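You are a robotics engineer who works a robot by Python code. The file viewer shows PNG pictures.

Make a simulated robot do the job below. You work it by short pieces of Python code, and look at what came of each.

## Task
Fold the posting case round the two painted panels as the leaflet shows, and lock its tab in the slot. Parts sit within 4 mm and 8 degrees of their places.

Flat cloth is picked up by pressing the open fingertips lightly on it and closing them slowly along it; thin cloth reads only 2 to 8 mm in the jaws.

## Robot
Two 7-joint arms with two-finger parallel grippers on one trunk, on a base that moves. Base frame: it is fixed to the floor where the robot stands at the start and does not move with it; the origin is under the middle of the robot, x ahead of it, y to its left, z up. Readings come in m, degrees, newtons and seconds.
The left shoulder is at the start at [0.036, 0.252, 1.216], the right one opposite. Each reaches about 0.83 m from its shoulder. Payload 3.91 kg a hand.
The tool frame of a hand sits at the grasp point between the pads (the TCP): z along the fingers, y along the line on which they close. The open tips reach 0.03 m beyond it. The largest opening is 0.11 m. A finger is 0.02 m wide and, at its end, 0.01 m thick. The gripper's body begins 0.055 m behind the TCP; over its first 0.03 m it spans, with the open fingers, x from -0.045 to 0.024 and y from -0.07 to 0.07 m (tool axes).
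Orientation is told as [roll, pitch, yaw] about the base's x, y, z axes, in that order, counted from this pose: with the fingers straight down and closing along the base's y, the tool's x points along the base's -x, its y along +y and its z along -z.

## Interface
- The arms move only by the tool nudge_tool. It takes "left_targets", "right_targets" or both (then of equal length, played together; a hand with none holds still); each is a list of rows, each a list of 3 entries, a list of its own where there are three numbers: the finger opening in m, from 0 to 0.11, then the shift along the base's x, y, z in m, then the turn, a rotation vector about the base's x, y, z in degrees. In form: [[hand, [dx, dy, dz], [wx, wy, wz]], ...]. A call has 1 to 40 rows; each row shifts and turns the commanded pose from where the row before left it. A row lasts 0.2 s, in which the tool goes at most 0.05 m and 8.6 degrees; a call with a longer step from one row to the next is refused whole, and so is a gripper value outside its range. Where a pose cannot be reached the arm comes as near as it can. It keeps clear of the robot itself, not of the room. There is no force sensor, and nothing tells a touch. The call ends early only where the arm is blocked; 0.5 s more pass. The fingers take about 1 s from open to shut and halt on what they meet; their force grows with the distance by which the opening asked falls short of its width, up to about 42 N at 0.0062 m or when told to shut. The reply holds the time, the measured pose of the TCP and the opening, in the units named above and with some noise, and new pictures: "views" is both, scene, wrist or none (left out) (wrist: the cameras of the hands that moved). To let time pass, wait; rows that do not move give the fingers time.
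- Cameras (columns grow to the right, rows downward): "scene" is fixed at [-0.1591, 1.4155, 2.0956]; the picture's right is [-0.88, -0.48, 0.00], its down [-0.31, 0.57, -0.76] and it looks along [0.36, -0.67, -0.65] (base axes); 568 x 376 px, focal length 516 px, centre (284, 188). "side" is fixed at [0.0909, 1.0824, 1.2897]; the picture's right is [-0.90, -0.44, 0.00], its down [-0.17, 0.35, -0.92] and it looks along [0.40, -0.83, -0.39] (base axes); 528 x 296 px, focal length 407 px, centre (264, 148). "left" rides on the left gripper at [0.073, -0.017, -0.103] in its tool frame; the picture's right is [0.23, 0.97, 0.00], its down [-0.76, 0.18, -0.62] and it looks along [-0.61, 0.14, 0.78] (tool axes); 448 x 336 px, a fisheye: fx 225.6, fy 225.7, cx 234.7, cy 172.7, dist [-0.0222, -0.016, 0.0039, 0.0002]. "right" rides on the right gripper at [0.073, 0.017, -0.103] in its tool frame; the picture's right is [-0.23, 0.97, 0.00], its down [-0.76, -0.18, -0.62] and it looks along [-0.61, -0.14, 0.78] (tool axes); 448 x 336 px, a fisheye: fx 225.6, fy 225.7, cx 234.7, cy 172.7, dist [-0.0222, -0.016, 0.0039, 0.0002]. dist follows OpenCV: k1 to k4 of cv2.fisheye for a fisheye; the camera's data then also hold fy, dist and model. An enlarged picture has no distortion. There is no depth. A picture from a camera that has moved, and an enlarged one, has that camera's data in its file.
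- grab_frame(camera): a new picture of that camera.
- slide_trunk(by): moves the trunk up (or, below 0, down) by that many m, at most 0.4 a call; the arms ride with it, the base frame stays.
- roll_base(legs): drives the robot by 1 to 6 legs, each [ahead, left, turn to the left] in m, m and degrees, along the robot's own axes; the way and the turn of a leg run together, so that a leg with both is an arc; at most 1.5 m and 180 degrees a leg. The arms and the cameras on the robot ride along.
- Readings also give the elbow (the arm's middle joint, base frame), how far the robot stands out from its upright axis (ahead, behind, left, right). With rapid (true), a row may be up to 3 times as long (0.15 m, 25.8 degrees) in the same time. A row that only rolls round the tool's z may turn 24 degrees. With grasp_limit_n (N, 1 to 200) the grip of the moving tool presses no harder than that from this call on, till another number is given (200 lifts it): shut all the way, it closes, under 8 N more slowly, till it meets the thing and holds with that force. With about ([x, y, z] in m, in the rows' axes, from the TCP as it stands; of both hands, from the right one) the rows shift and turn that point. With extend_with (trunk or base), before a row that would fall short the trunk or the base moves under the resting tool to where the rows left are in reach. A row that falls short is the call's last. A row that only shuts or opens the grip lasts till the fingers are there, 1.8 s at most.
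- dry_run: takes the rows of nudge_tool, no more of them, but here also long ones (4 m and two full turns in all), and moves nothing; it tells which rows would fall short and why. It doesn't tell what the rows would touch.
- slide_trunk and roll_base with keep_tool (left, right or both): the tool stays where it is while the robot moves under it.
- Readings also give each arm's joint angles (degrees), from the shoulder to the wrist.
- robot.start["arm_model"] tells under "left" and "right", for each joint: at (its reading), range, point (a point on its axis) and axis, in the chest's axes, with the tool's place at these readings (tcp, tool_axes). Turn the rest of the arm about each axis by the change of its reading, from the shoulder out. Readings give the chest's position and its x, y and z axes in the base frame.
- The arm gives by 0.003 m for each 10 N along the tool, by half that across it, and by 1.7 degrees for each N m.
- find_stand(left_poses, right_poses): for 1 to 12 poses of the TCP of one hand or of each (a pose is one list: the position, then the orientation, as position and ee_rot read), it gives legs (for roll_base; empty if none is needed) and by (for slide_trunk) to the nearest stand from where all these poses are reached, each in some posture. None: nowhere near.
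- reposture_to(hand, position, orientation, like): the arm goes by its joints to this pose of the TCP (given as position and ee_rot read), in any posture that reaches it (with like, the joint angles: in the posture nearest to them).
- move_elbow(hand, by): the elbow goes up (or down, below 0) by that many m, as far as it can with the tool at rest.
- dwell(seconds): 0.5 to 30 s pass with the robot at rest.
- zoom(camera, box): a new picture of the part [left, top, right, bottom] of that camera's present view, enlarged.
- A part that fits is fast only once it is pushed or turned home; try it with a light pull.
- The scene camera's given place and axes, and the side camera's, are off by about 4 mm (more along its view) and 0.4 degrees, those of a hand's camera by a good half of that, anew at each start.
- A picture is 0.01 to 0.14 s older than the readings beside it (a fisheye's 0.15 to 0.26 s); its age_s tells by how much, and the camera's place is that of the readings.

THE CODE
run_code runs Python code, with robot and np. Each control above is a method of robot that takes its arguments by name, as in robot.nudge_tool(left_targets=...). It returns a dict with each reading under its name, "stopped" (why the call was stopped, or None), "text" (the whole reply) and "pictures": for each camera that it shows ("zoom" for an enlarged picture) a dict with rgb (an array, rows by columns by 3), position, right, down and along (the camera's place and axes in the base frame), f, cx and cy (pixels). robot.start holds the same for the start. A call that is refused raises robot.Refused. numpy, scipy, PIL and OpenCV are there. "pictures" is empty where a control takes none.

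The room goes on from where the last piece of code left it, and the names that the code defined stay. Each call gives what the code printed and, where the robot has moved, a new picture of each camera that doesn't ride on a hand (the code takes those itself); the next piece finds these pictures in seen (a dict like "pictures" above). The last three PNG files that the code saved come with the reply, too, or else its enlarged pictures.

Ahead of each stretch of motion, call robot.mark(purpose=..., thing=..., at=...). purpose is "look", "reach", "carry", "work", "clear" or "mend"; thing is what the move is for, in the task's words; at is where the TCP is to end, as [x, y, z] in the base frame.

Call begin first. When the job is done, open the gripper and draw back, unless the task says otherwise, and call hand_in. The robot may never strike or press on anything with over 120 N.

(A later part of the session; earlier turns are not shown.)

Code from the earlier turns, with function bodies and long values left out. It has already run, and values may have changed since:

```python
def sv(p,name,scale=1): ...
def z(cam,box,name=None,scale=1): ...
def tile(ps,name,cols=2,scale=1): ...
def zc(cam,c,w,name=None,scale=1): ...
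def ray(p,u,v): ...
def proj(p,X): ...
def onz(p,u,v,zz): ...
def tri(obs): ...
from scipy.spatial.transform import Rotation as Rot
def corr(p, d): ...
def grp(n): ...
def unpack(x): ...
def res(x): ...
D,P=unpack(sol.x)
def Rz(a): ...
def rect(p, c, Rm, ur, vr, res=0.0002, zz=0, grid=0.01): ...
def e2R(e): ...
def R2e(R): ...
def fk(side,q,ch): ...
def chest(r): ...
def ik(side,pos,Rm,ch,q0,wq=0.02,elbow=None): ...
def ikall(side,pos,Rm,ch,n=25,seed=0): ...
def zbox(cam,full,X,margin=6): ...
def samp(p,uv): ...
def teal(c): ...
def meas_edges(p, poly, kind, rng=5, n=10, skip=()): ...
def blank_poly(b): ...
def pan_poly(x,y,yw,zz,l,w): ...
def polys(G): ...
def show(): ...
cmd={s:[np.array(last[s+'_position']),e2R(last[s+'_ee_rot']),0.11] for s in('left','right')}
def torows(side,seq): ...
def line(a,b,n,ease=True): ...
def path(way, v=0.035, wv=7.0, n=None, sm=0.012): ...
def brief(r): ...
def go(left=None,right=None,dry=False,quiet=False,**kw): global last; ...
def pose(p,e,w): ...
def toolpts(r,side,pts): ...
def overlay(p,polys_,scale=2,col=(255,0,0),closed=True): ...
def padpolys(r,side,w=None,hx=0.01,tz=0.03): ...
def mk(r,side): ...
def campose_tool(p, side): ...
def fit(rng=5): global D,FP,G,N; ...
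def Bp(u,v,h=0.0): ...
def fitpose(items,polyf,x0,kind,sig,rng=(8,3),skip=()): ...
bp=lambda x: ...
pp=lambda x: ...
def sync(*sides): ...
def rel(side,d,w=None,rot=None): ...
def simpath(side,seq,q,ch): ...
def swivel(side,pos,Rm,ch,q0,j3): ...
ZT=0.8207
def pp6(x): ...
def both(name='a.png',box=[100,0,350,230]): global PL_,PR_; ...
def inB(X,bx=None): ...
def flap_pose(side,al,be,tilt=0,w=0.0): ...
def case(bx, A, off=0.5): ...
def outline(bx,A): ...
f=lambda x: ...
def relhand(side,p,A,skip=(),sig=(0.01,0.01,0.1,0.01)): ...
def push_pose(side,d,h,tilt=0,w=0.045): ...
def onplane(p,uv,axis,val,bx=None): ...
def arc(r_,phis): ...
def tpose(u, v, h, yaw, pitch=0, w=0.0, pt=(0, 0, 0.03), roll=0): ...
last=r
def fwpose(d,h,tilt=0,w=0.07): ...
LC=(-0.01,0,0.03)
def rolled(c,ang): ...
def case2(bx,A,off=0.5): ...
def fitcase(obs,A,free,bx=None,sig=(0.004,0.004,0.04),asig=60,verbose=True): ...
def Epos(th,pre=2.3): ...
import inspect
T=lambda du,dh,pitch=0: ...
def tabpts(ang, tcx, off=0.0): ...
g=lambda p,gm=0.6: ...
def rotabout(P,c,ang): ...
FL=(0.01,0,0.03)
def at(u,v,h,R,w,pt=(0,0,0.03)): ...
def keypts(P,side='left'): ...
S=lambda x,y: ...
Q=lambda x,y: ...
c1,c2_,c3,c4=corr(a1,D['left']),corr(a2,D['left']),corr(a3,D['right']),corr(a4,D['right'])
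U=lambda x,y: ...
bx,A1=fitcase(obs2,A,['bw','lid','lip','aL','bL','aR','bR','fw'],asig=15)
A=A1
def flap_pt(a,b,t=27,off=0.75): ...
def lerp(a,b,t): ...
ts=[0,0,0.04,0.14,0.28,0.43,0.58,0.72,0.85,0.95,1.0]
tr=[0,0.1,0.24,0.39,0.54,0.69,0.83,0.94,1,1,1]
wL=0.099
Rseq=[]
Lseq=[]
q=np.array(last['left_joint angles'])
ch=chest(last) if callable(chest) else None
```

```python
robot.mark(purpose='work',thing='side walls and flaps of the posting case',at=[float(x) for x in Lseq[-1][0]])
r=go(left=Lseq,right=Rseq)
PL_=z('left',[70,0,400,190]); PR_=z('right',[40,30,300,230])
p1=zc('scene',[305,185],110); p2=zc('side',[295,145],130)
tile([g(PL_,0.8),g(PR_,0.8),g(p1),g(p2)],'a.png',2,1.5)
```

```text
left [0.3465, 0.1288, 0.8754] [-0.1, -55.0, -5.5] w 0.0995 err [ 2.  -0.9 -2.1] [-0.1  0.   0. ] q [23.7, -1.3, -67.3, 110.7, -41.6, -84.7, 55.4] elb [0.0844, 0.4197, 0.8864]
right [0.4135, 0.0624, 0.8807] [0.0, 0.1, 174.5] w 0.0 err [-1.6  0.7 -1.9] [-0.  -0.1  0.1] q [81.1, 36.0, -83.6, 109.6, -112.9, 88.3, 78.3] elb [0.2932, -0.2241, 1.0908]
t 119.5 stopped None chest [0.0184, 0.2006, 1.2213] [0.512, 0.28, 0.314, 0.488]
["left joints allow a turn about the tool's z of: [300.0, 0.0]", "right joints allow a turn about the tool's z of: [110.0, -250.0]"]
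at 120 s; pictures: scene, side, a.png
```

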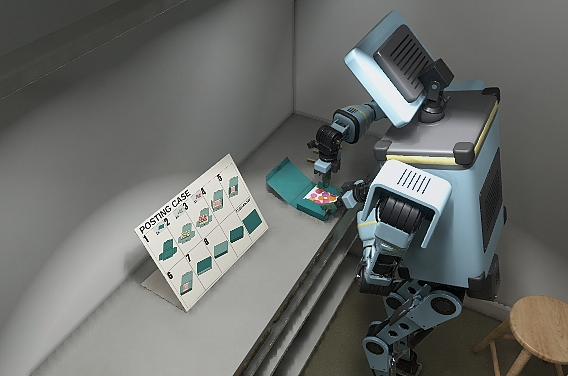

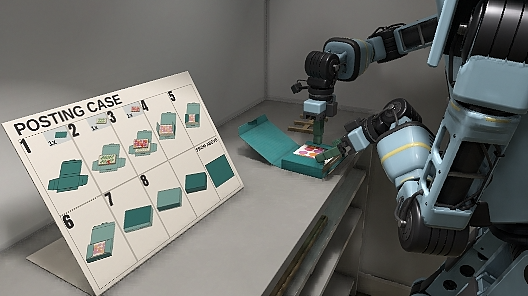

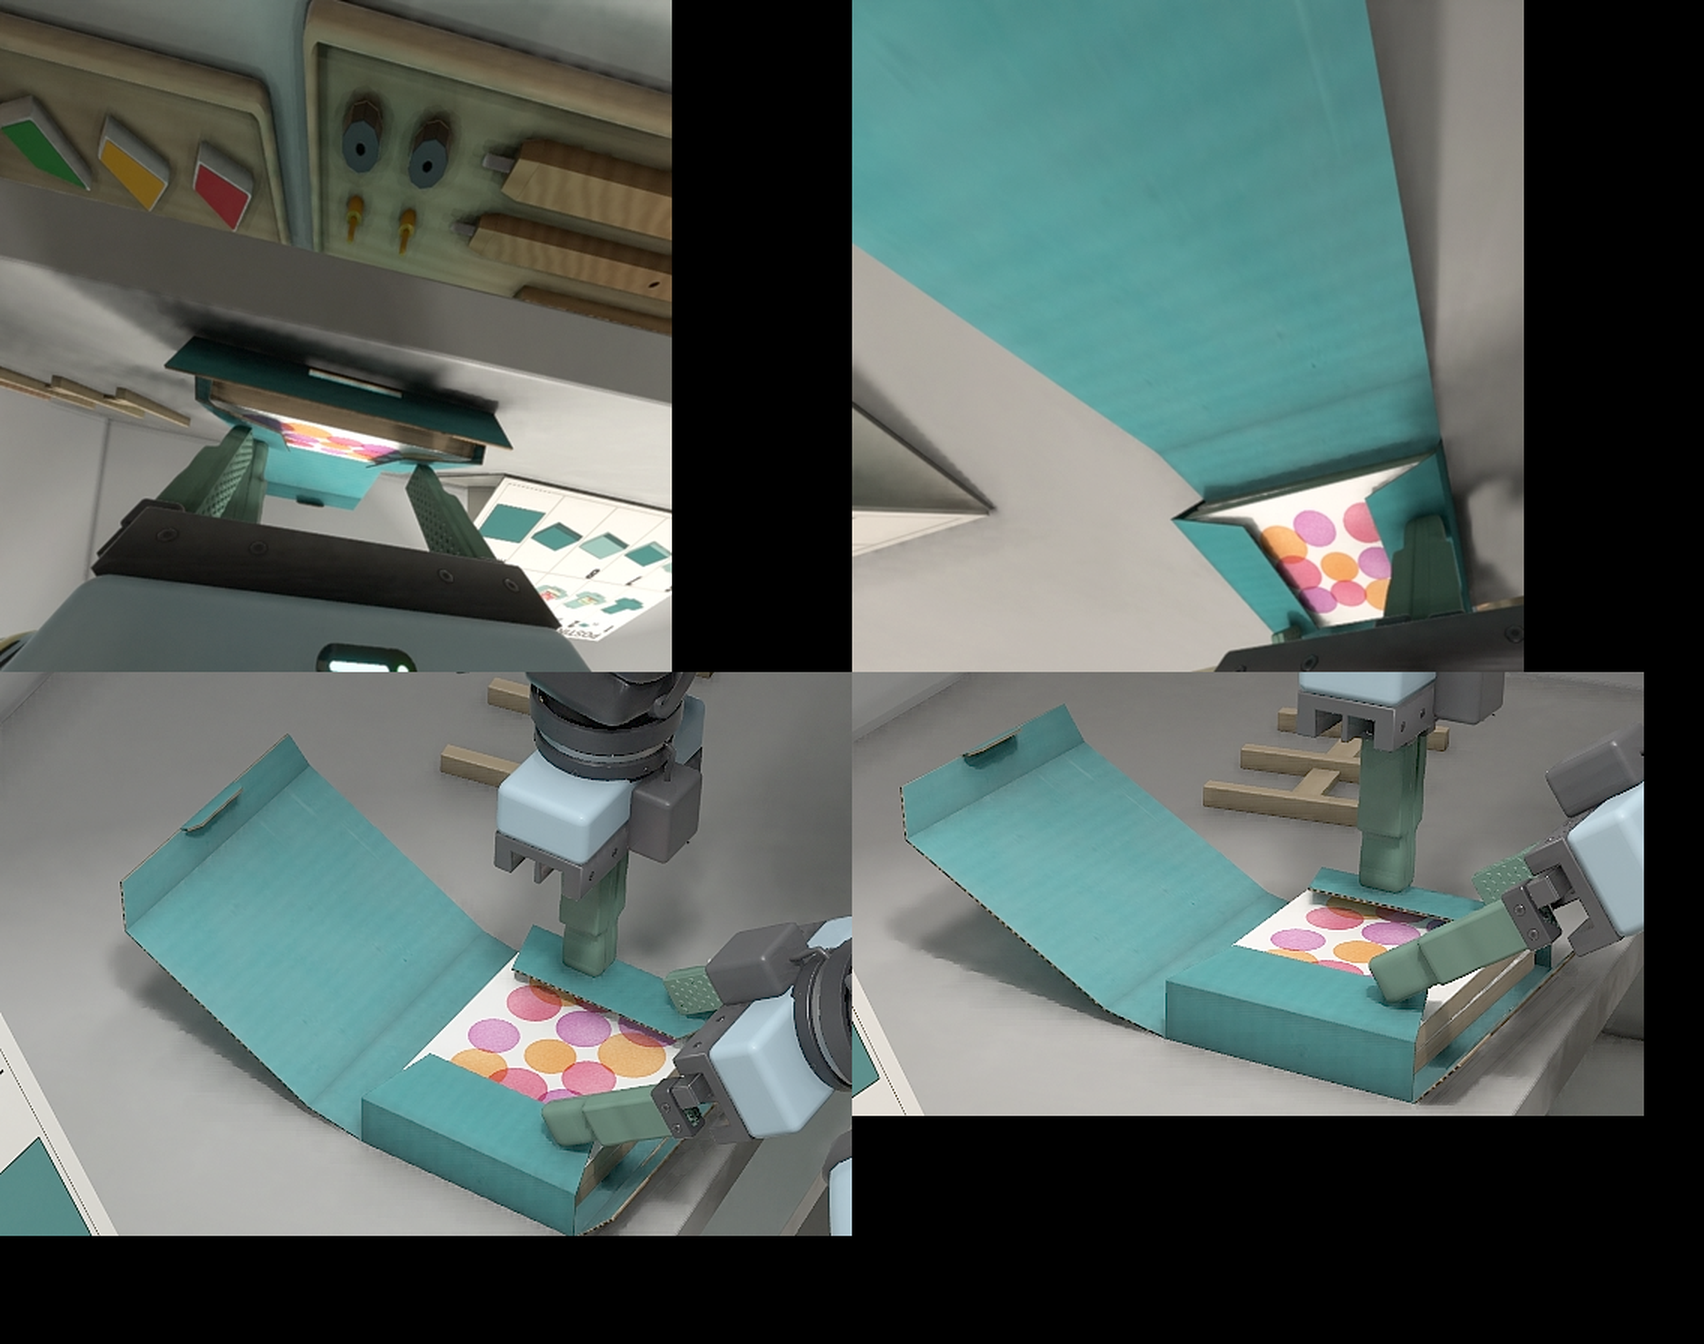

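```python
s1=corr(p1,D['scene']); s2=corr(p2,D['side'])
S=lambda x,y:((x)/1.5,(y-672)/1.5); Q=lambda x,y:((x-852)/1.5,(y-672)/1.5)
obs=[(s1,'lip',1,S(289,735),0),(s1,'lid',1,S(309,767),0.5),(s1,'lip',2,S(121,882),0),(s1,'lid',2,S(124,929),0),
(s1,'wL',2,S(362,1099),-0.5),(s1,'wL',1,S(574,1198),-0.5),(s1,'wL',3,S(362,1141),-0.5),(s1,'fL',2,S(430,1054),-0.5),(s1,'wR',2,S(533,926),-0.5),(s1,'fR',2,S(513,969),-0.5),
(s2,'lip',1,Q(1064,705),0),(s2,'lid',1,Q(1084,741),0.5),(s2,'lip',2,Q(901,787),0),(s2,'lid',2,Q(906,840),0),
(s2,'wL',2,Q(1166,981),-0.5),(s2,'wL',1,Q(1414,1043),-0.5),(s2,'wL',3,Q(1166,1038),-0.5),(s2,'wL',0,Q(1413,1102),-0.5),(s2,'fL',2,Q(1235,946),-0.5),(s2,'wR',2,Q(1321,868),-0.5),(s2,'fR',2,Q(1311,888),-0.5)]
A0=dict(A); A0.update(aL=90,bL=88,aR=90,bR=88)
bx,A1=fitcase(obs,A0,['bw','lid','lip','aL','bL','aR','bR'],asig=15)
a1=z('left',[85,70,185,145]); a2=z('left',[260,100,360,175])
c=case2(bx,A1,0)
tile([overlay(corr(a,D['left']),[c['fL'],c['fR'],c['wL'],c['wR'],c['fw']],2) for a in(a1,a2)],'a.png',2,1)
```

```text
[0.4011 0.1232] -5.67 {'bw': 23.6, 'lid': 2.1, 'lip': 46.7, 'aL': 86.4, 'bL': 88.6, 'aR': 101.5, 'bR': 70.1, 'fw': 48.4, 'roll': 0.2, 'tab': 87} res mm [-0.4 -0.3  0.2 -0.6  0.3 -0.4  0.4  1.1 -0.5  0.3  0.1 -0.8  0.1  0.2  0.   0.3  0.6  0.1 -0.4 -0.1 -0.3 -0.5  0.1  0.9  0.2 -0.3 -0.4  0.1 -0.1
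  0.1  0.1  0.   0.2  0.  -0.3  0.2  0.  -0.2  1.   0.  -1.  -0.1]
at 120 s; pictures: a.png
```

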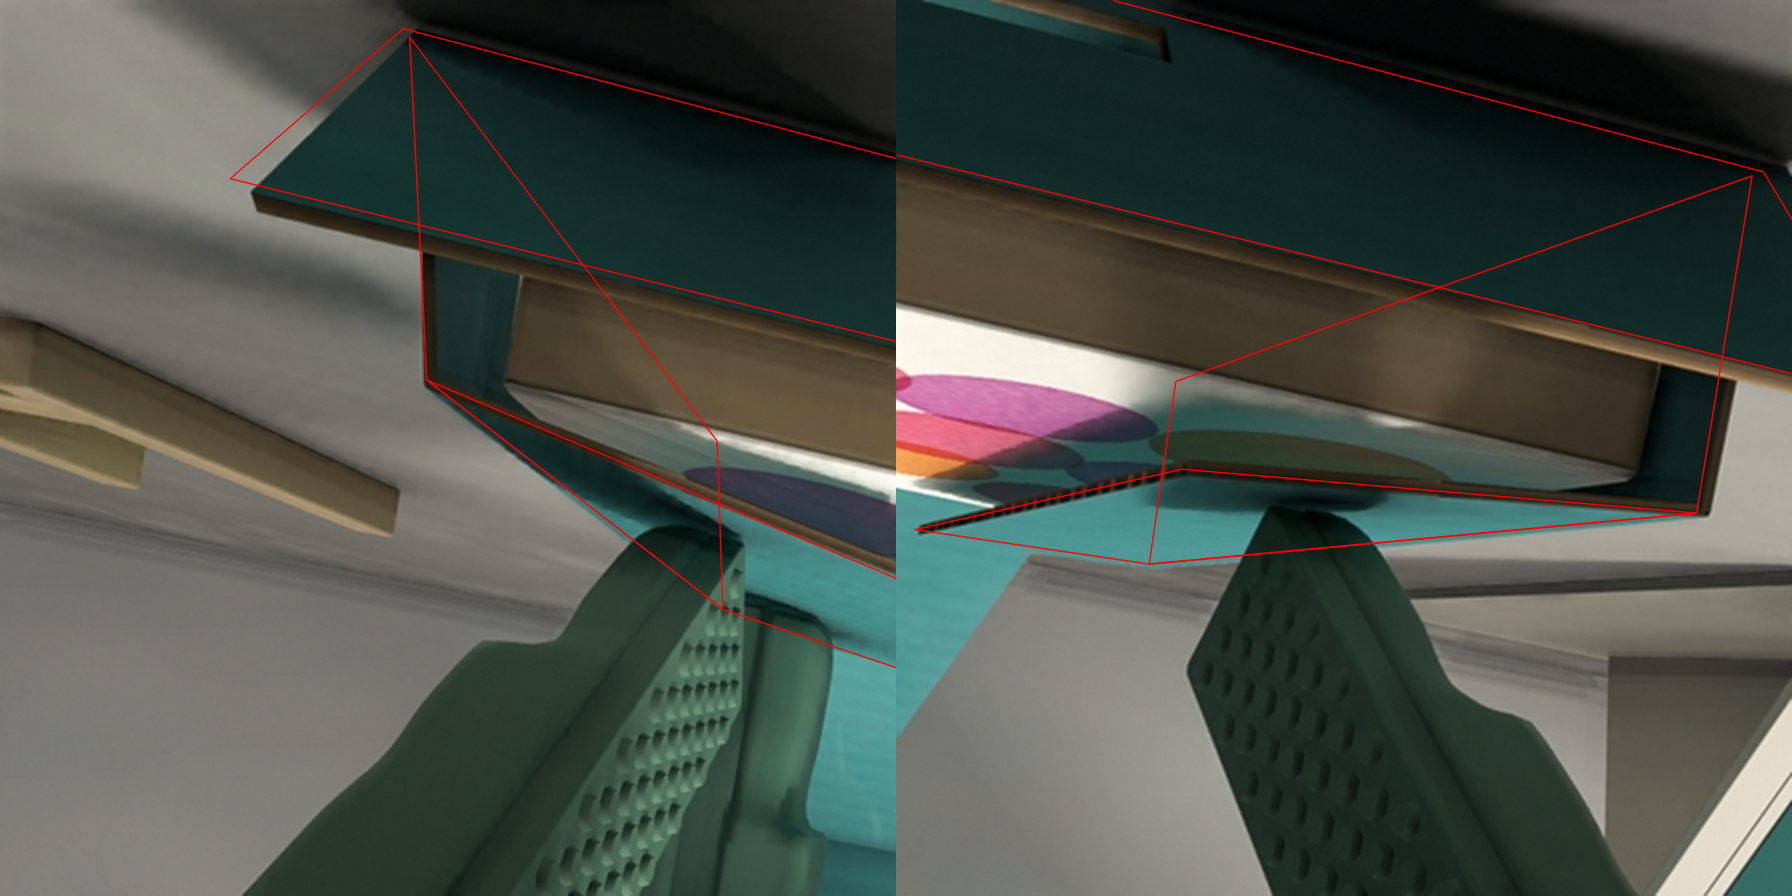

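```python
BX=bx; A=A1; A['fw']=51
def lidprof(bw,lid,lip=46,tab=87):
    P=[np.array([58.7,0.75])]; a=0; dirs=[]
    for an,l in((bw,29.5),(lid,119.3),(lip,23),(tab,10)):
        a+=np.radians(an); d=np.array([np.cos(a),np.sin(a)]); dirs.append(d); P.append(P[-1]+l*d)
    return P,dirs
TC_=104.0
def Rlid(th,bw,p=8,t=TC_,v=0):
    P,d=lidprof(bw,th-bw); n=np.array([d[1][1],-d[1][0]])  # outward normal
    up=np.array([np.sin(np.radians(p)),np.cos(np.radians(p))]); nf=np.array([up[1],-up[0]])
    if th<90-p:
        q=P[2]+0.75*nf-(119.3-t)*up
        e=(P[3]+0.75*nf-q)@nf
        if e>0: q=q+e*nf
    else:
        q=P[1]+t*d[1]+0.75*n
        rear=q+20*nf; e=(rear-P[1])@n-0.75
        if e<0: q=q-e*n
    return tpose(q[0],v,q[1],180,p,0.0,pt=LC)
bwf=lambda th:min(91,th/2+5)
ths=np.r_[26:152:6,152]
arc=[Rlid(th,bwf(th)) for th in ths]
print([inB(P[0]+P[1]@np.array(LC))[0,[0,2]].round(0).tolist() for P in arc[::3]])
s0=inB(arc[0][0]+arc[0][1]@np.array(LC))[0]
way=[tuple(cmd['right']),tpose(40,-52,70,180,2,0),tpose(120,-28,108,180,5,0),tpose(190,-6,112,180,8,0,pt=LC),tpose(s0[0]+14,0,98,180,8,0,pt=LC),tpose(s0[0]+7,0,s0[2]+3,180,8,0,pt=LC)]
Rs1=path(way,v=0.042)
Lc=tuple(cmd['left']); Ls=rel('left',Rz(BX[2])@[0,-0.0035,0])
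Ls1=[Lc,Lc]+line(Lc,Ls,3)
print(len(Rs1)); r=go(left=Ls1,right=Rs1+path([Rs1[-1]]+arc,v=0.028),dry=True)
q=np.array(last['right_joint angles']); ch=chest(last)
for qq,e,el in simpath('right',Rs1[::2]+arc[::4],q,ch): print(np.round(qq),np.round(e,4),np.round(el[3],3),np.round(el[5],3))
```

```text
[[197.0, 46.0], [169.0, 82.0], [137.0, 108.0], [99.0, 124.0], [62.0, 128.0], [27.0, 121.0], [-4.0, 104.0], [-28.0, 79.0]]
10
dry 23 every row is in reach
[  83.   35.  -82.  108. -110.   90.   77.] 0.006 [ 0.303 -0.218  1.101] [0.428 0.064 1.09 ]
[  87.   31.  -79.   98. -104.   94.   71.] 0.0195 [ 0.323 -0.196  1.119] [0.477 0.072 1.124]
[  92.   22.  -78.   79. -100.   96.   61.] 0.0371 [ 0.347 -0.151  1.138] [0.548 0.083 1.148]
[  96.    8.  -78.   47. -100.   96.   43.] 0.1039 [ 0.366 -0.07   1.157] [0.628 0.094 1.149]
[  95.   -1.  -79.   27. -101.   90.   33.] 0.1443 [ 0.363 -0.015  1.149] [0.647 0.099 1.107]
[  92.    1.  -80.   32. -102.   89.   36.] 0.029 [ 0.361 -0.028  1.133] [0.637 0.1   1.083]
[  93.   12.  -79.   58. -100.   95.   50.] 0.0628 [ 0.361 -0.091  1.14 ] [0.6   0.103 1.129]
[ 93.  18. -77.  76. -98.  98.  62.] 0.0327 [ 0.354 -0.128  1.142] [0.553 0.108 1.157]
[ 92.  22. -77.  90. -97.  99.  71.] 0.0224 [ 0.346 -0.151  1.136] [0.503 0.113 1.165]
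[ 89.  25. -78. 100. -98.  99.  79.] 0.0167 [ 0.338 -0.165  1.123] [0.458 0.118 1.153]
[  85.   26.  -80.  107. -101.   97.   84.] 0.0124 [ 0.328 -0.173  1.104] [0.421 0.121 1.125]
at 120 s; pictures: scene, side
```

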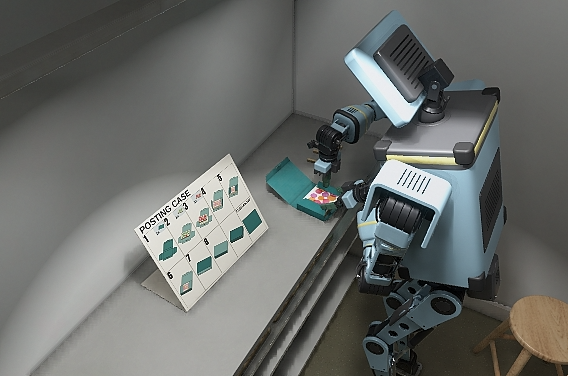

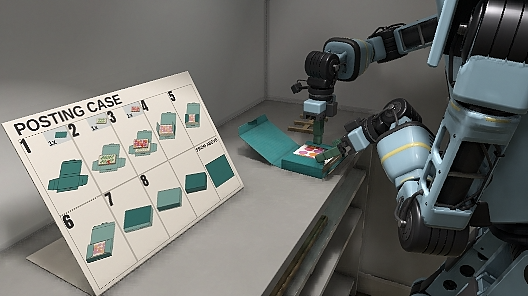

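```python
pf=lambda th:float(np.interp(th,[26,90,150],[1,6,6]))
ths=np.r_[26:148:4,148]
arc=[Rlid(th,bwf(th),pf(th)) for th in ths]
s0=inB(arc[0][0]+arc[0][1]@np.array(LC))[0]; print(s0)
way=[tuple(cmd['right']),tpose(38,-53,70,180,0,0),tpose(120,-28,106,180,0,0),tpose(188,-6,112,180,1,0,pt=LC),tpose(s0[0]+12,0,98,180,1,0,pt=LC),tpose(s0[0]+6,0,s0[2]+2,180,1,0,pt=LC)]
Rs1=path(way,v=0.040)
robot.mark(purpose='reach',thing='lid of the posting case',at=[float(x) for x in Rs1[-1][0]])
r=go(left=Ls1,right=Rs1)
if not r['stopped']:
    p2=zc('side',[285,140],130); p1=zc('scene',[305,185],110); PL_=z('left',[70,60,400,200]); PR_=robot.grab_frame(camera='right')['pictures']['right']
    tile([g(PL_,0.8),g(PR_,0.8),g(p1),g(p2)],'a.png',2,1.5)
```

```text
[201.1887  -0.      46.7356]
left [0.346, 0.1257, 0.8772] [-0.3, -55.0, -5.5] w 0.0995 err [ 1.8 -0.5 -0.3] [-0.2  0.  -0.2] q [23.7, -1.9, -67.4, 110.1, -41.8, -84.6, 55.5] elb [0.0877, 0.4141, 0.8892]
right [0.6168, 0.1023, 0.9] [0.3, -1.0, 174.6] w 0.0 err [-0.9  0.6  0.7] [-0.3  0.   0.3] q [91.4, 5.9, -80.1, 43.2, -106.3, 85.0, 42.2] elb [0.3593, -0.056, 1.129]
t 122.2 stopped None chest [0.0183, 0.2007, 1.2215] [0.718, 0.28, 0.314, 0.331]
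["left joints allow a turn about the tool's z of: [290.0, 0.0]", "right joints allow a turn about the tool's z of: [130.0, -210.0]"]
at 122 s; pictures: scene, side, a.png
```

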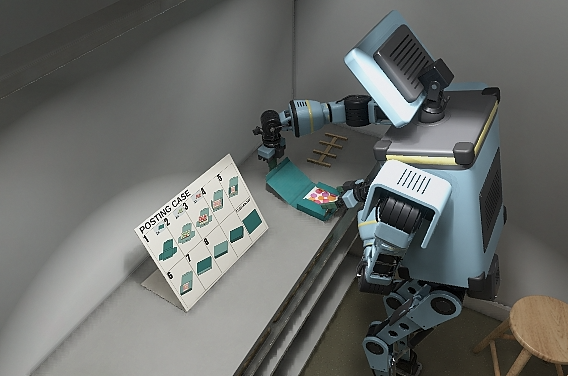

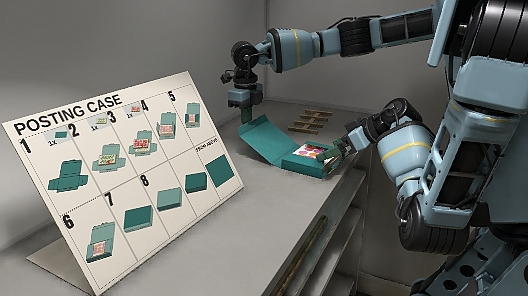

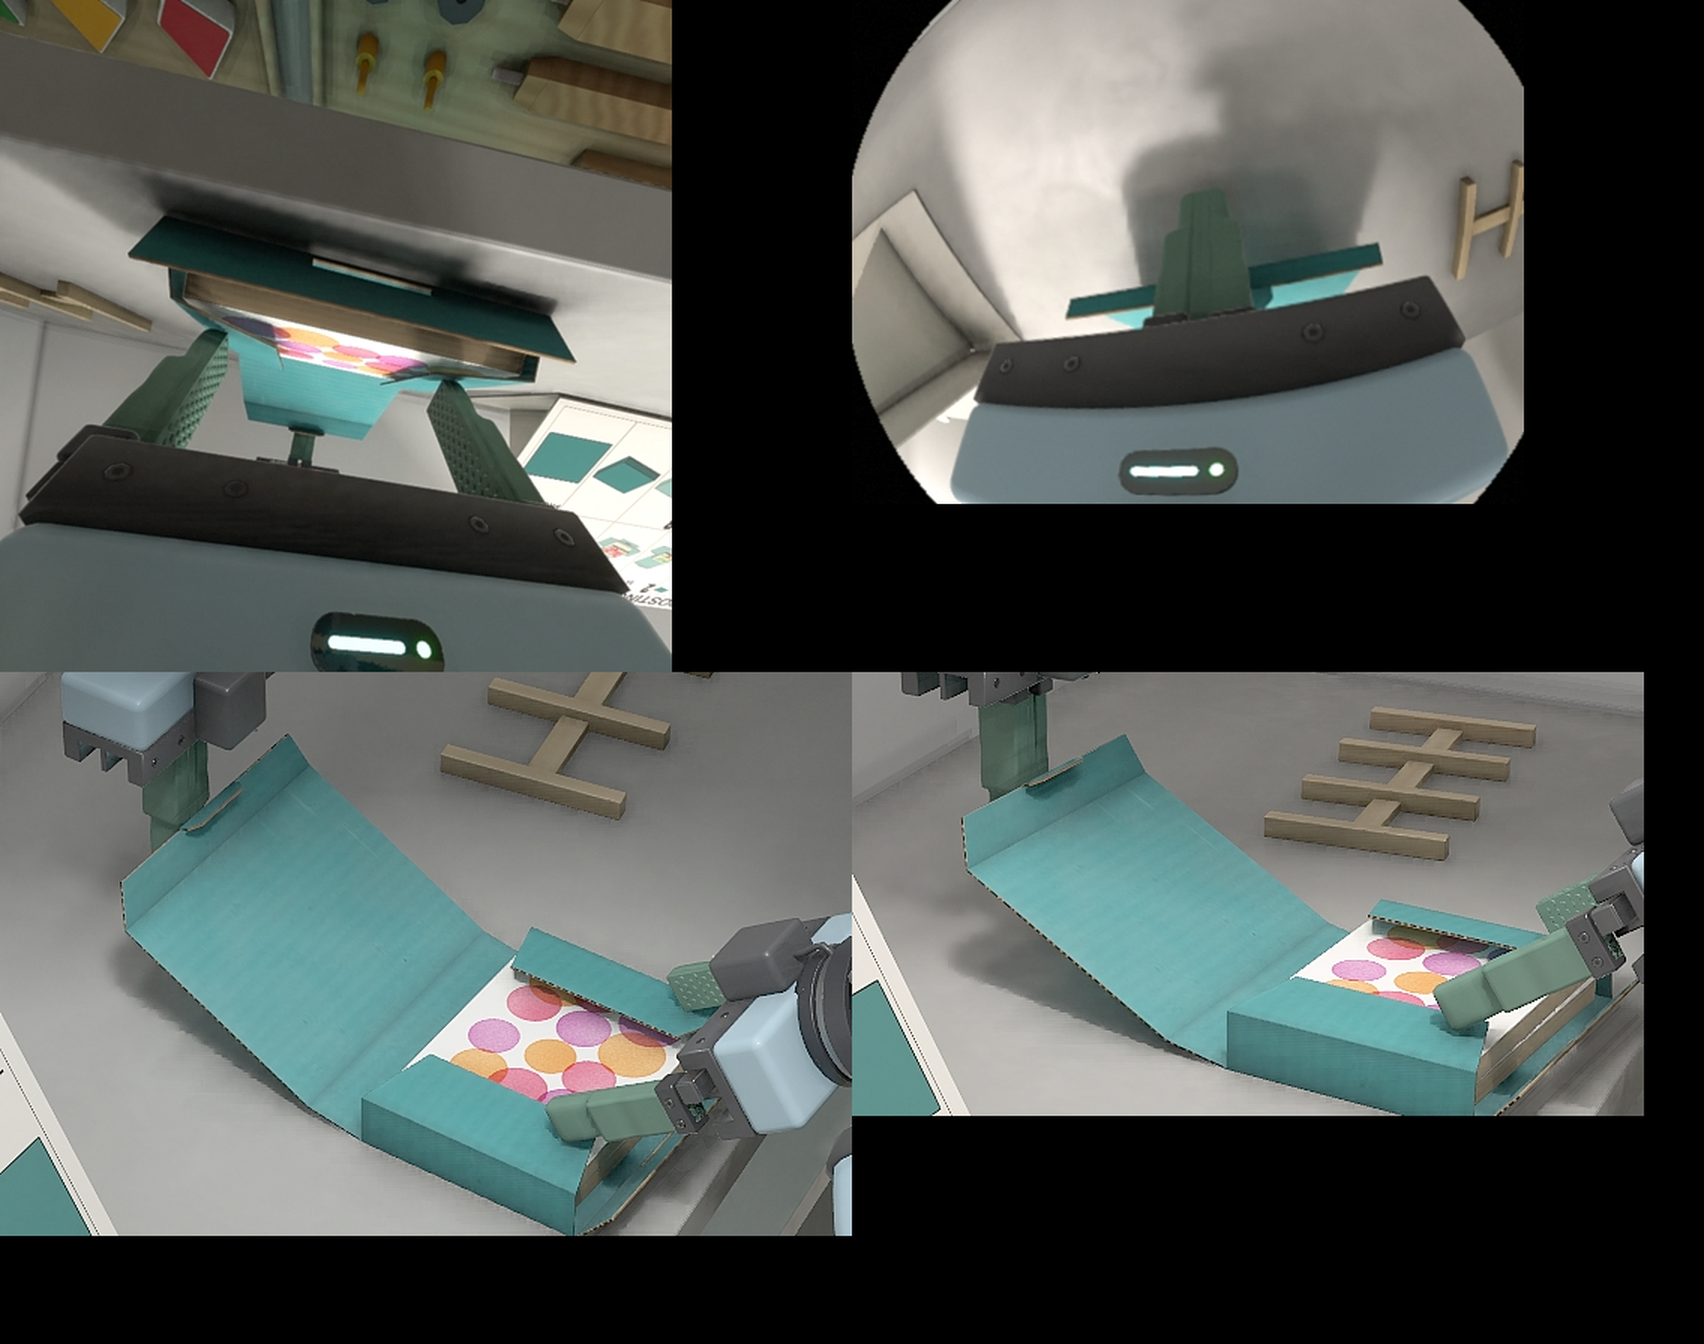

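```python
Rs2=path([tuple(cmd['right'])]+arc,v=0.024)
print(len(Rs2))
robot.mark(purpose='work',thing='lid of the posting case',at=[float(x) for x in Rs2[-1][0]])
r=go(right=Rs2)
p2=zc('side',[315,140],110); p1=zc('scene',[320,190],90); PL_=z('left',[70,60,400,230]); PR_=robot.grab_frame(camera='right')['pictures']['right']
tile([g(PL_,0.8),g(PR_,0.8),g(p1),g(p2)],'a.png',2,1.5)
```

```text
15
left [0.3459, 0.1256, 0.8771] [-0.3, -55.0, -5.5] w 0.0995 err [ 1.7 -0.6 -0.4] [-0.2  0.  -0.2] q [23.7, -1.9, -67.4, 110.1, -41.8, -84.6, 55.5] elb [0.0877, 0.4141, 0.8892]
right [0.3906, 0.1254, 0.9352] [0.2, -5.7, 174.3] w 0.0 err [-0.2  1.1  0.3] [-0.2 -0.3 -0. ] q [84.7, 26.5, -79.9, 109.0, -103.4, 96.7, 86.0] elb [0.3265, -0.174, 1.1006]
t 125.6 stopped None chest [0.0183, 0.2006, 1.2215] [0.5, 0.28, 0.314, 0.438]
["right joints allow a turn about the tool's z of: [90.0, -260.0]"]
at 126 s; pictures: scene, side, a.png
```

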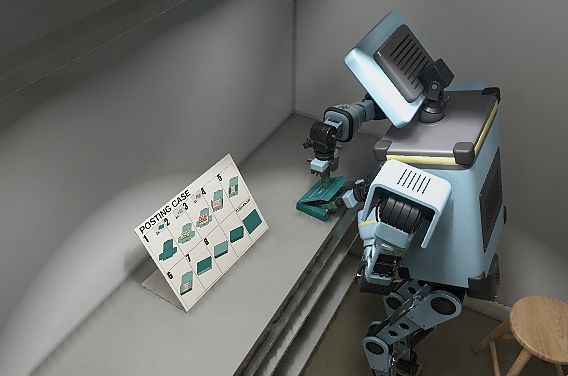

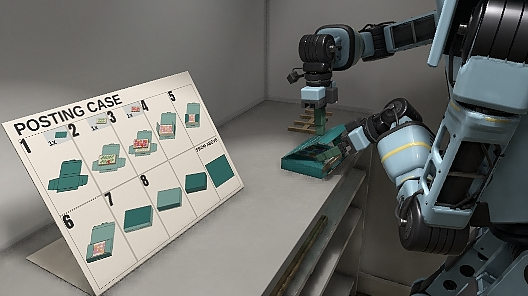

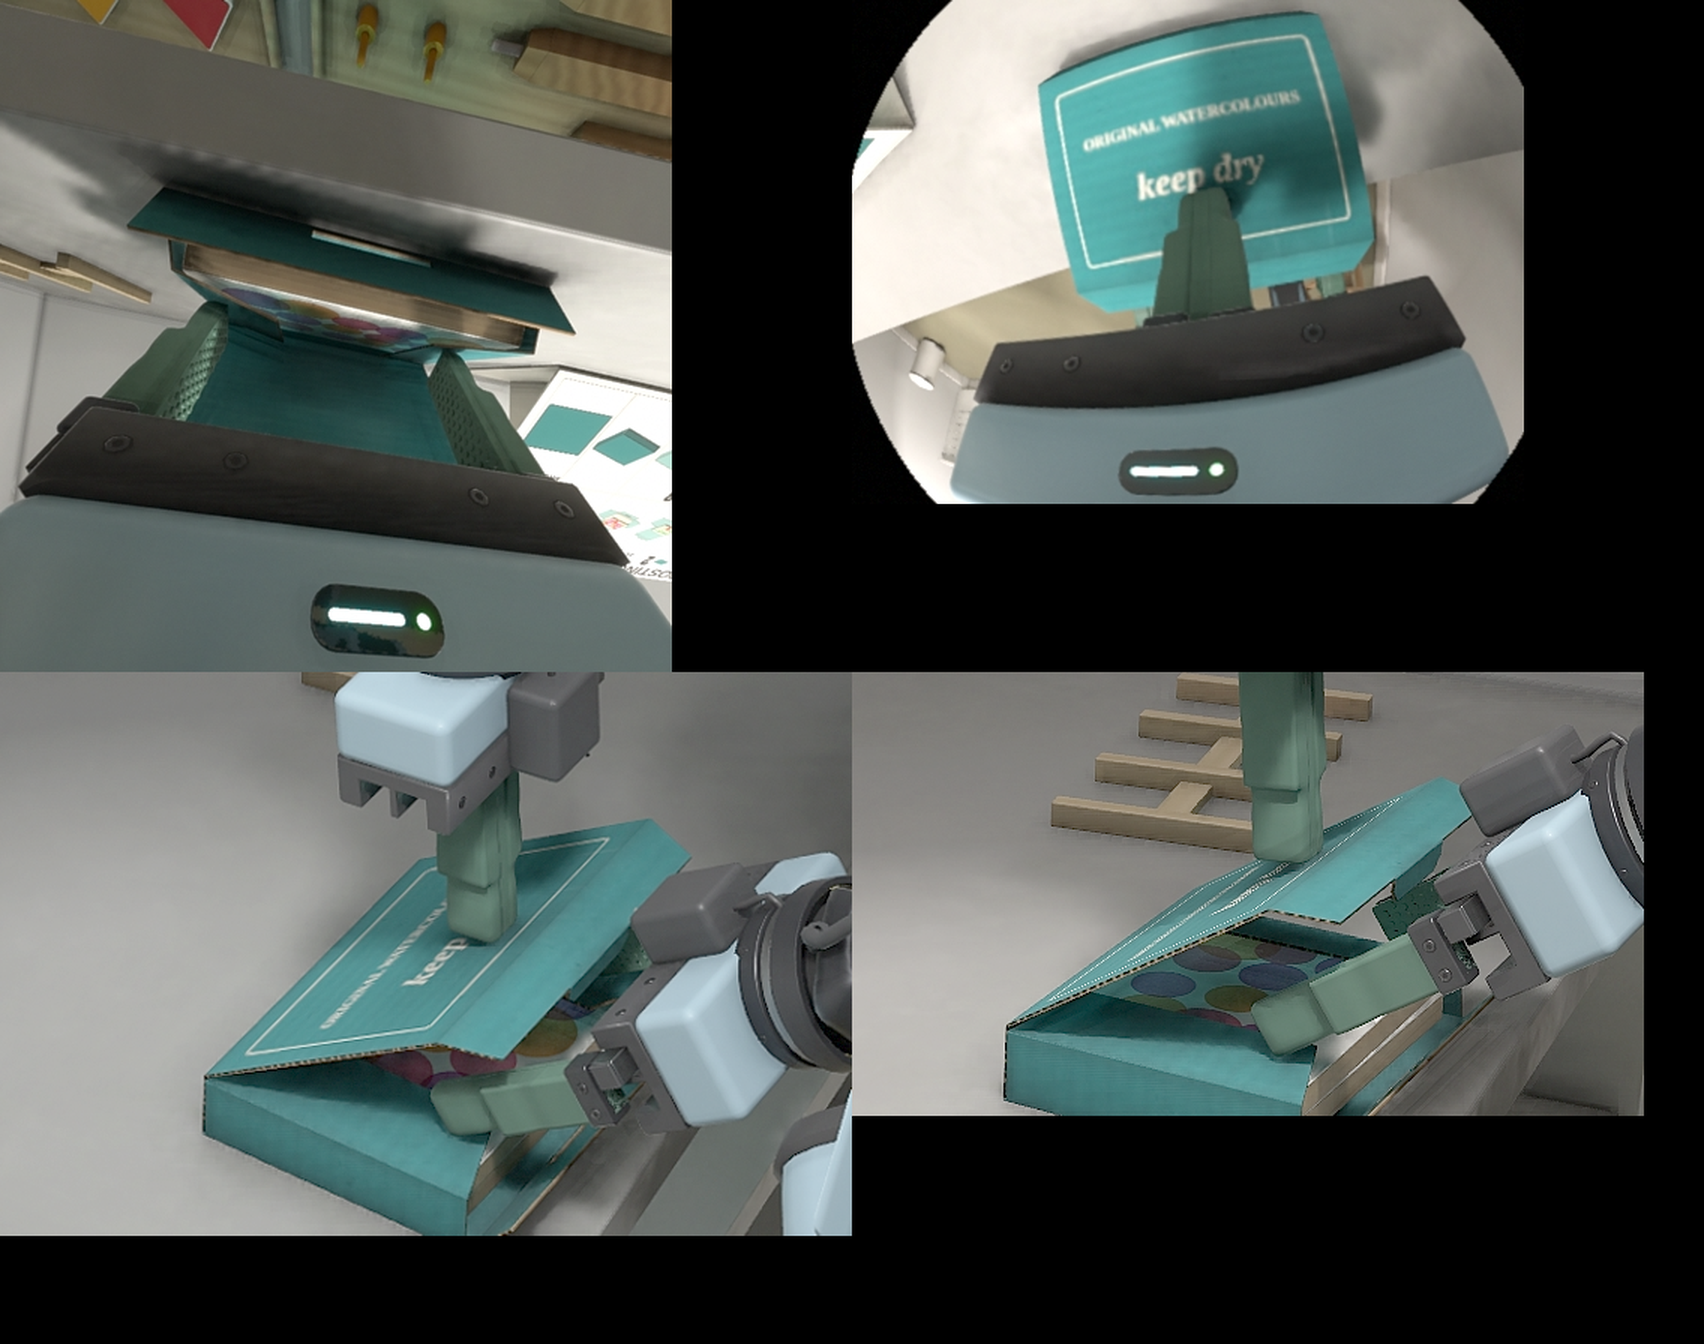

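```python
s1=corr(p1,D['scene']); s2=corr(p2,D['side'])
obs=[(s1,'lid',1,S(650,819),-0.5),(s1,'lip',1,S(690,858),-0.5),(s1,'lip',2,S(502,1058),-0.5),(s1,'lid',2,S(436,1042),-0.5),(s1,'lid',3,S(204,1076),-0.5),(s1,'bw',3,S(203,1131),-0.5),(s1,'wL',1,S(468,1199),-0.5),
(s2,'lid',1,Q(1440,778),-0.5),(s2,'lip',2,Q(1340,920),-0.5),(s2,'lid',2,Q(1263,911),-0.5),(s2,'lid',3,Q(1005,1026),-0.5),(s2,'bw',3,Q(1004,1094),-0.5),(s2,'wL',1,Q(1303,1101),-0.5)]
A0=dict(A); A0.update(bw=90,lid=60,lip=46)
bx,A1=fitcase(obs,A0,['bw','lid','lip','aL'],asig=15)
c=case2(bx,A1,-0.5)
tile([overlay(s1,[c[k] for k in('bw','lid','lip','tab','wL','fw')],1.5),overlay(s2,[c[k] for k in('bw','lid','lip','tab','wL','fw')],1.5)],'a.png',2,1)
P,d=lidprof(A1['bw'],A1['lid'],A1['lip']); print(np.round(P,1))
q=inB(toolpts(last,'right',[LC]),bx)[0]; print('LC',q,'t',(q[[0,2]]-P[1])@d[1],'n',(q[[0,2]]-P[1])@np.array([d[1][1],-d[1][0]]))
q=inB(cmd['right'][0]+cmd['right'][1]@np.array(LC),bx)[0]; print('LC cmd',q,'t',(q[[0,2]]-P[1])@d[1],'n',(q[[0,2]]-P[1])@np.array([d[1][1],-d[1][0]]))
```

```text
[0.4011 0.1235] -5.92 {'bw': 89.5, 'lid': 57.0, 'lip': 38.9, 'aL': 92.9, 'bL': 88.6, 'aR': 101.5, 'bR': 70.1, 'fw': 51, 'roll': 0.2, 'tab': 87} res mm [-0.4  0.4  0.8 -0.3 -0.1  0.3 -0.3  0.1 -0.2 -0.9 -0.3  0.5  0.  -0.4 -0.  -0.2 -0.1  0.1  1.  -0.9 -0.  -1.1 -0.2  1.4 -0.1  0.6]
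[[ 58.7   0.8]
 [ 59.   30.2]
 [-40.5  96.1]
 [-63.4  93.9]
 [-63.   83.9]]
LC [-23.5726   0.6964  85.6417] t 99.39400280255336 n 0.6399068741997908
LC cmd [-23.4529  -0.3255  85.4556] t 99.19144588474154 n 0.5508393489369424
at 126 s; pictures: a.png
```

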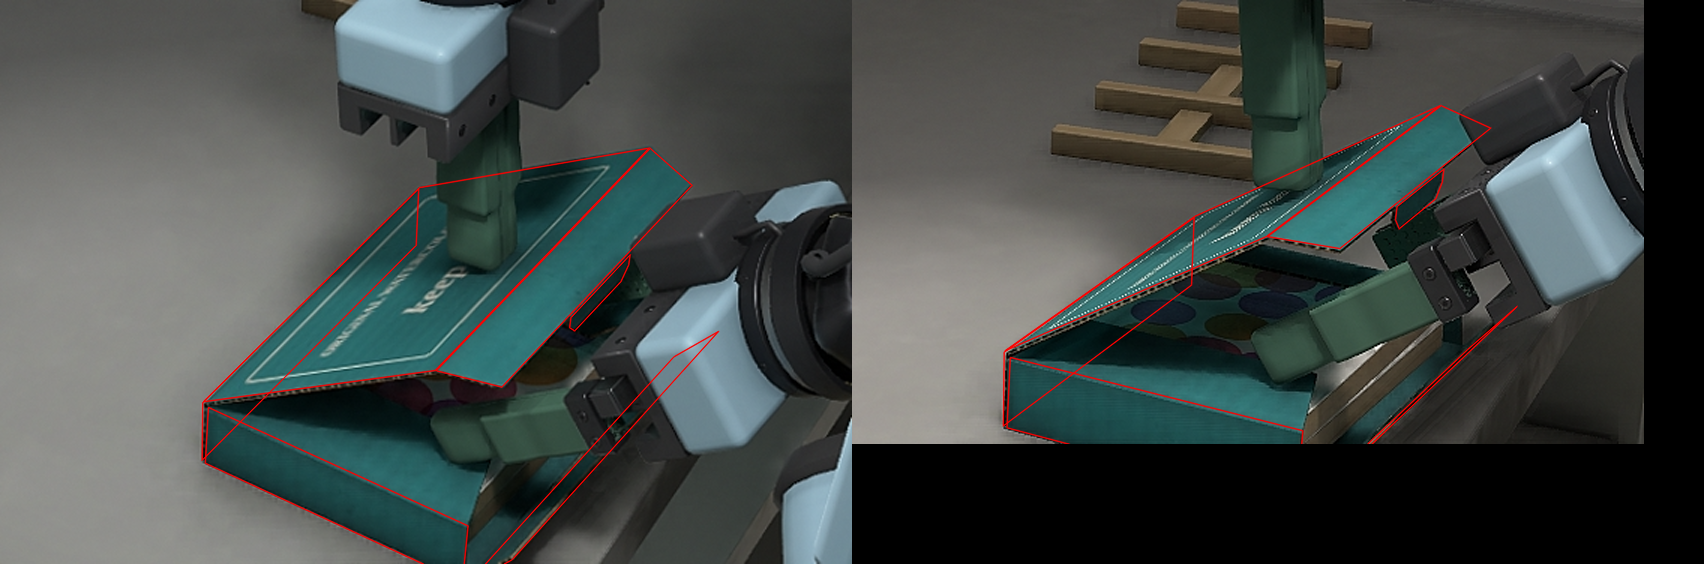

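```python
A=dict(A1); A['aL']=86; A['lip']=42
def Rdir(psi,eps): return Rz(BX[2])@Rot.from_euler('z',-psi,degrees=True).as_matrix()@Rot.from_euler('y',-(90-eps),degrees=True).as_matrix()@e2R([0,0,0])
WL=0.035
def UC(w=WL): return (-0.01,w/2+0.01,0.03)
def Lp(u,v,h,psi=68,eps=48,w=WL): return at(u,v,h,Rdir(psi,eps),w,UC(w))
def boxpts(P,side):
    p,R,w=P; s=-1 if side=='left' else 1
    def bx_(x0,x1,y0,y1,z0,z1,st=0.008):
        g_=[np.linspace(a,b,max(2,int((b-a)/st)+1)) for a,b in((x0,x1),(y0,y1),(z0,z1))]
        return np.array(np.meshgrid(*g_)).reshape(3,-1).T
    X=np.r_[bx_(-0.024,0.024,-0.07,0.07,-0.11,-0.055),bx_(-0.05,-0.024,-0.025,0.025,-0.11,-0.06),bx_(-0.045,0.045,-0.045,0.045,-0.24,-0.11,0.012),bx_(0.05,0.098,s*0.017-0.025,s*0.017+0.025,-0.128,-0.088),
      bx_(-0.011,0.011,w/2,w/2+0.014,-0.055,0.03),bx_(-0.011,0.011,-w/2-0.014,-w/2,-0.055,0.03)]
    return p+X@R.T
from scipy.spatial import cKDTree
def gap(PL,PR): return cKDTree(boxpts(PL,'left')).query(boxpts(PR,'right'))[0].min()*1000
for roll in(0,12,20):
  for pit in(3,12):
    PRr=tpose(-31,0,31,180,pit,0,roll=roll)
    print(roll,pit,'wall',round(gap(Lp(-59.5,70.5,17.4),PRr)),'lip v',[(v,round(gap(Lp(-61,v,16),PRr))) for v in(15,25,35,45)], 'psi45',[(v,round(gap(Lp(-61,v,16,45),PRr))) for v in(15,25,35,45)])
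k=keypts(Lp(-84,70.5,17.4)); print({n:np.round(v[np.argmin(v[:,2])],1).tolist() for n,v in k.items()})
Lway=[tuple(cmd['left']),at(-45,-2,43,Rdir(2,36),0.099),at(-62,2,46,Rdir(9,37),0.097),at(-90,25,48,Rdir(32,41),0.075),at(-109,58,38,Rdir(59,46),0.045),Lp(-85,70.5,17.6)]
Lseq=path(Lway,v=0.025,wv=7.5); print(len(Lseq))
r=go(left=Lseq+line(Lseq[-1],Lp(-59.5,70.5,17.4),4),dry=True)
```

```text
0 3 wall 36 lip v [(15, 19), (25, 24), (35, 25), (45, 25)] psi45 [(15, 19), (25, 24), (35, 30), (45, 35)]
0 12 wall 47 lip v [(15, 21), (25, 25), (35, 31), (45, 39)] psi45 [(15, 23), (25, 27), (35, 33), (45, 39)]
12 3 wall 56 lip v [(15, 22), (25, 26), (35, 32), (45, 38)] psi45 [(15, 24), (25, 27), (35, 34), (45, 39)]
12 12 wall 62 lip v [(15, 23), (25, 28), (35, 34), (45, 41)] psi45 [(15, 25), (25, 29), (35, 35), (45, 40)]
20 3 wall 62 lip v [(15, 23), (25, 28), (35, 34), (45, 41)] psi45 [(15, 25), (25, 29), (35, 35), (45, 40)]
20 12 wall 63 lip v [(15, 25), (25, 29), (35, 35), (45, 42)] psi45 [(15, 26), (25, 30), (35, 36), (45, 42)]
{'tips': [-140.6, 63.7, 4.0], 'body': [-205.2, 110.1, 57.8], 'cam': [-208.1, 192.1, 32.8]}
12
dry 16 every row is in reach
at 126 s; pictures: scene, side
```

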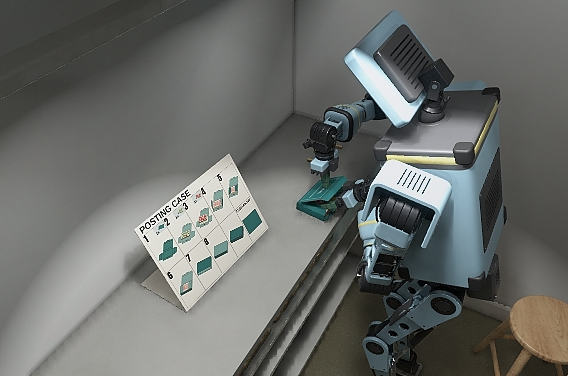

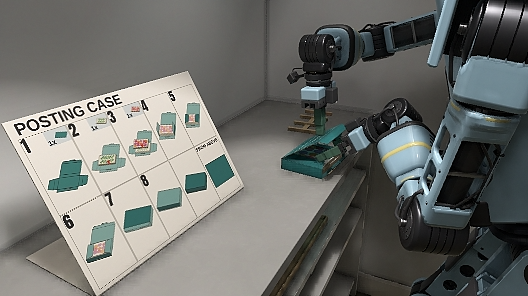

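```python
BW=90.0
def Rl(gam,p=None,t=99.6):
    p=float(np.interp(gam,[0,8,33],[0,1,6])) if p is None else p
    return Rlid(180-gam,BW,p,t)
def cardpts(Ax,parts=('lid','lip','tab','fw')):
    c=case2(BX,Ax,0); out=[]
    for k in parts:
        Pq=c[k]; 
        if k=='tab': Pq=Pq[[0,2,3,5]]
        a,b=np.meshgrid(np.linspace(0,1,40),np.linspace(0,1,60)); a=a.ravel()[:,None]; b=b.ravel()[:,None]
        out.append((1-a)*(1-b)*Pq[0]+a*(1-b)*Pq[1]+a*b*Pq[2]+(1-a)*b*Pq[3])
    return np.concatenate(out)
gs=[31.5,29.5,28,27,26,25,24,22.5,21,19.5,18.5,18]
for P,gm in zip(Lseq,gs):
    Ax=dict(A,bw=90,lid=90-gm)
    print(gm,round(cKDTree(cardpts(Ax,('lid','lip','tab'))).query(boxpts(P,'left'))[0].min()*1000,1),round(cKDTree(cardpts(Ax,('fw',))).query(boxpts(P,'left'))[0].min()*1000,1),round(gap(P,Rl(gm))))
Rseq=[Rl(gm) for gm in gs]
print(inB(Rseq[0][0]+Rseq[0][1]@np.array(LC)))
r=go(left=Lseq,right=Rseq,dry=True)
```

```text
31.5 12.9 22.9 46
29.5 10.3 14.7 46
28 6.4 15.9 47
27 5.4 18.5 48
26 5.5 16.9 50
25 6.4 16.1 54
24 8.6 14.0 57
22.5 8.8 11.7 61
21 10.0 9.6 63
19.5 12.5 10.0 63
18.5 21.3 4.5 66
18 29.8 6.7 70
[[-25.8311  -0.      82.9303]]
dry 12 every row is in reach
at 126 s; pictures: scene, side
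```

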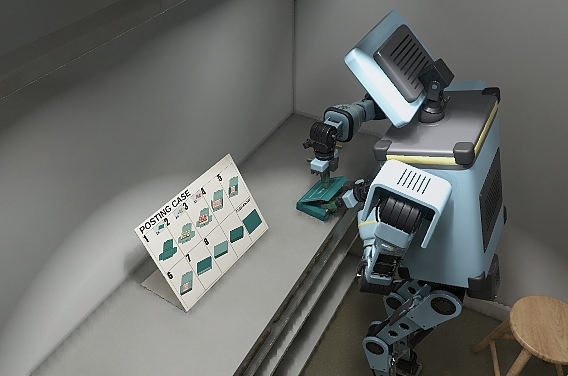

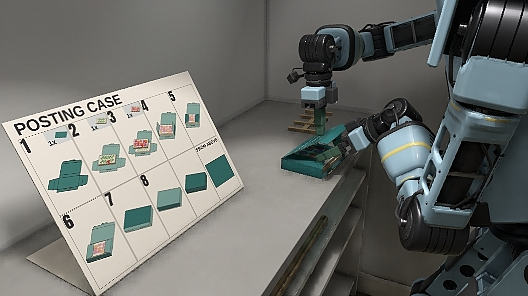

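```python
Lway=[tuple(cmd['left']),at(-45,-2,43,Rdir(2,36),0.099),at(-62,2,46,Rdir(9,37),0.088),at(-90,25,48,Rdir(32,41),0.052),at(-112,58,37,Rdir(59,46),WL),Lp(-86,70.5,17.6)]
Lseq=path(Lway,n=13)
gs=[32,31,30.3,29.7,29,28.3,27.3,26,24,22,20,18.7,18]
for P,gm in zip(Lseq,gs):
    Ax=dict(A,bw=90,lid=90-gm)
    print(gm,round(cKDTree(cardpts(Ax,('lid','lip','tab'))).query(boxpts(P,'left'))[0].min()*1000,1),round(cKDTree(cardpts(Ax,('fw',))).query(boxpts(P,'left'))[0].min()*1000,1),end=' | ')
Rseq=[Rl(gm) for gm in gs]
robot.mark(purpose='reach',thing='front wall of the posting case',at=[float(x) for x in Lseq[-1][0]])
r=go(left=Lseq,right=Rseq)
p2=zc('side',[315,155],90); p1=zc('scene',[320,200],80); PL_=z('left',[70,30,330,220]); PR_=robot.grab_frame(camera='right')['pictures']['right']
tile([g(PL_,0.8),g(PR_,0.8),g(p1),g(p2)],'a.png',2,1.5)
```

```text
32 14.2 21.5 | 31 13.8 14.6 | 30.3 12.5 15.2 | 29.7 11.5 17.6 | 29 12.1 16.1 | 28.3 12.5 16.6 | 27.3 13.4 14.6 | 26 14.0 12.5 | 24 14.3 11.5 | 22 15.2 12.3 | 20 17.9 12.9 | 18.7 24.6 6.8 | 18 30.2 7.4 | left [0.2903, 0.2196, 0.8535] [-0.1, -41.8, -73.5] w 0.0351 err [ 1.9 -1.  -0.4] [0.2 0.1 0.1] q [44.0, 38.5, -70.8, 129.1, 34.8, -56.9, 5.0] elb [0.1692, 0.638, 0.9729]
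right [0.3765, 0.1267, 0.9118] [0.3, -3.0, 174.3] w 0.0 err [-0.5  1.1 -0.1] [-0.3  0.  -0. ] q [83.0, 27.0, -83.3, 111.9, -108.5, 94.0, 88.9] elb [0.325, -0.1767, 1.0922]
t 128.8 stopped None chest [0.0164, 0.2013, 1.2205] [0.481, 0.28, 0.508, 0.439]
["left joints allow a turn about the tool's z of: [270.0, -190.0]", "right joints allow a turn about the tool's z of: [90.0, -260.0]"]
at 129 s; pictures: scene, side, a.png
```

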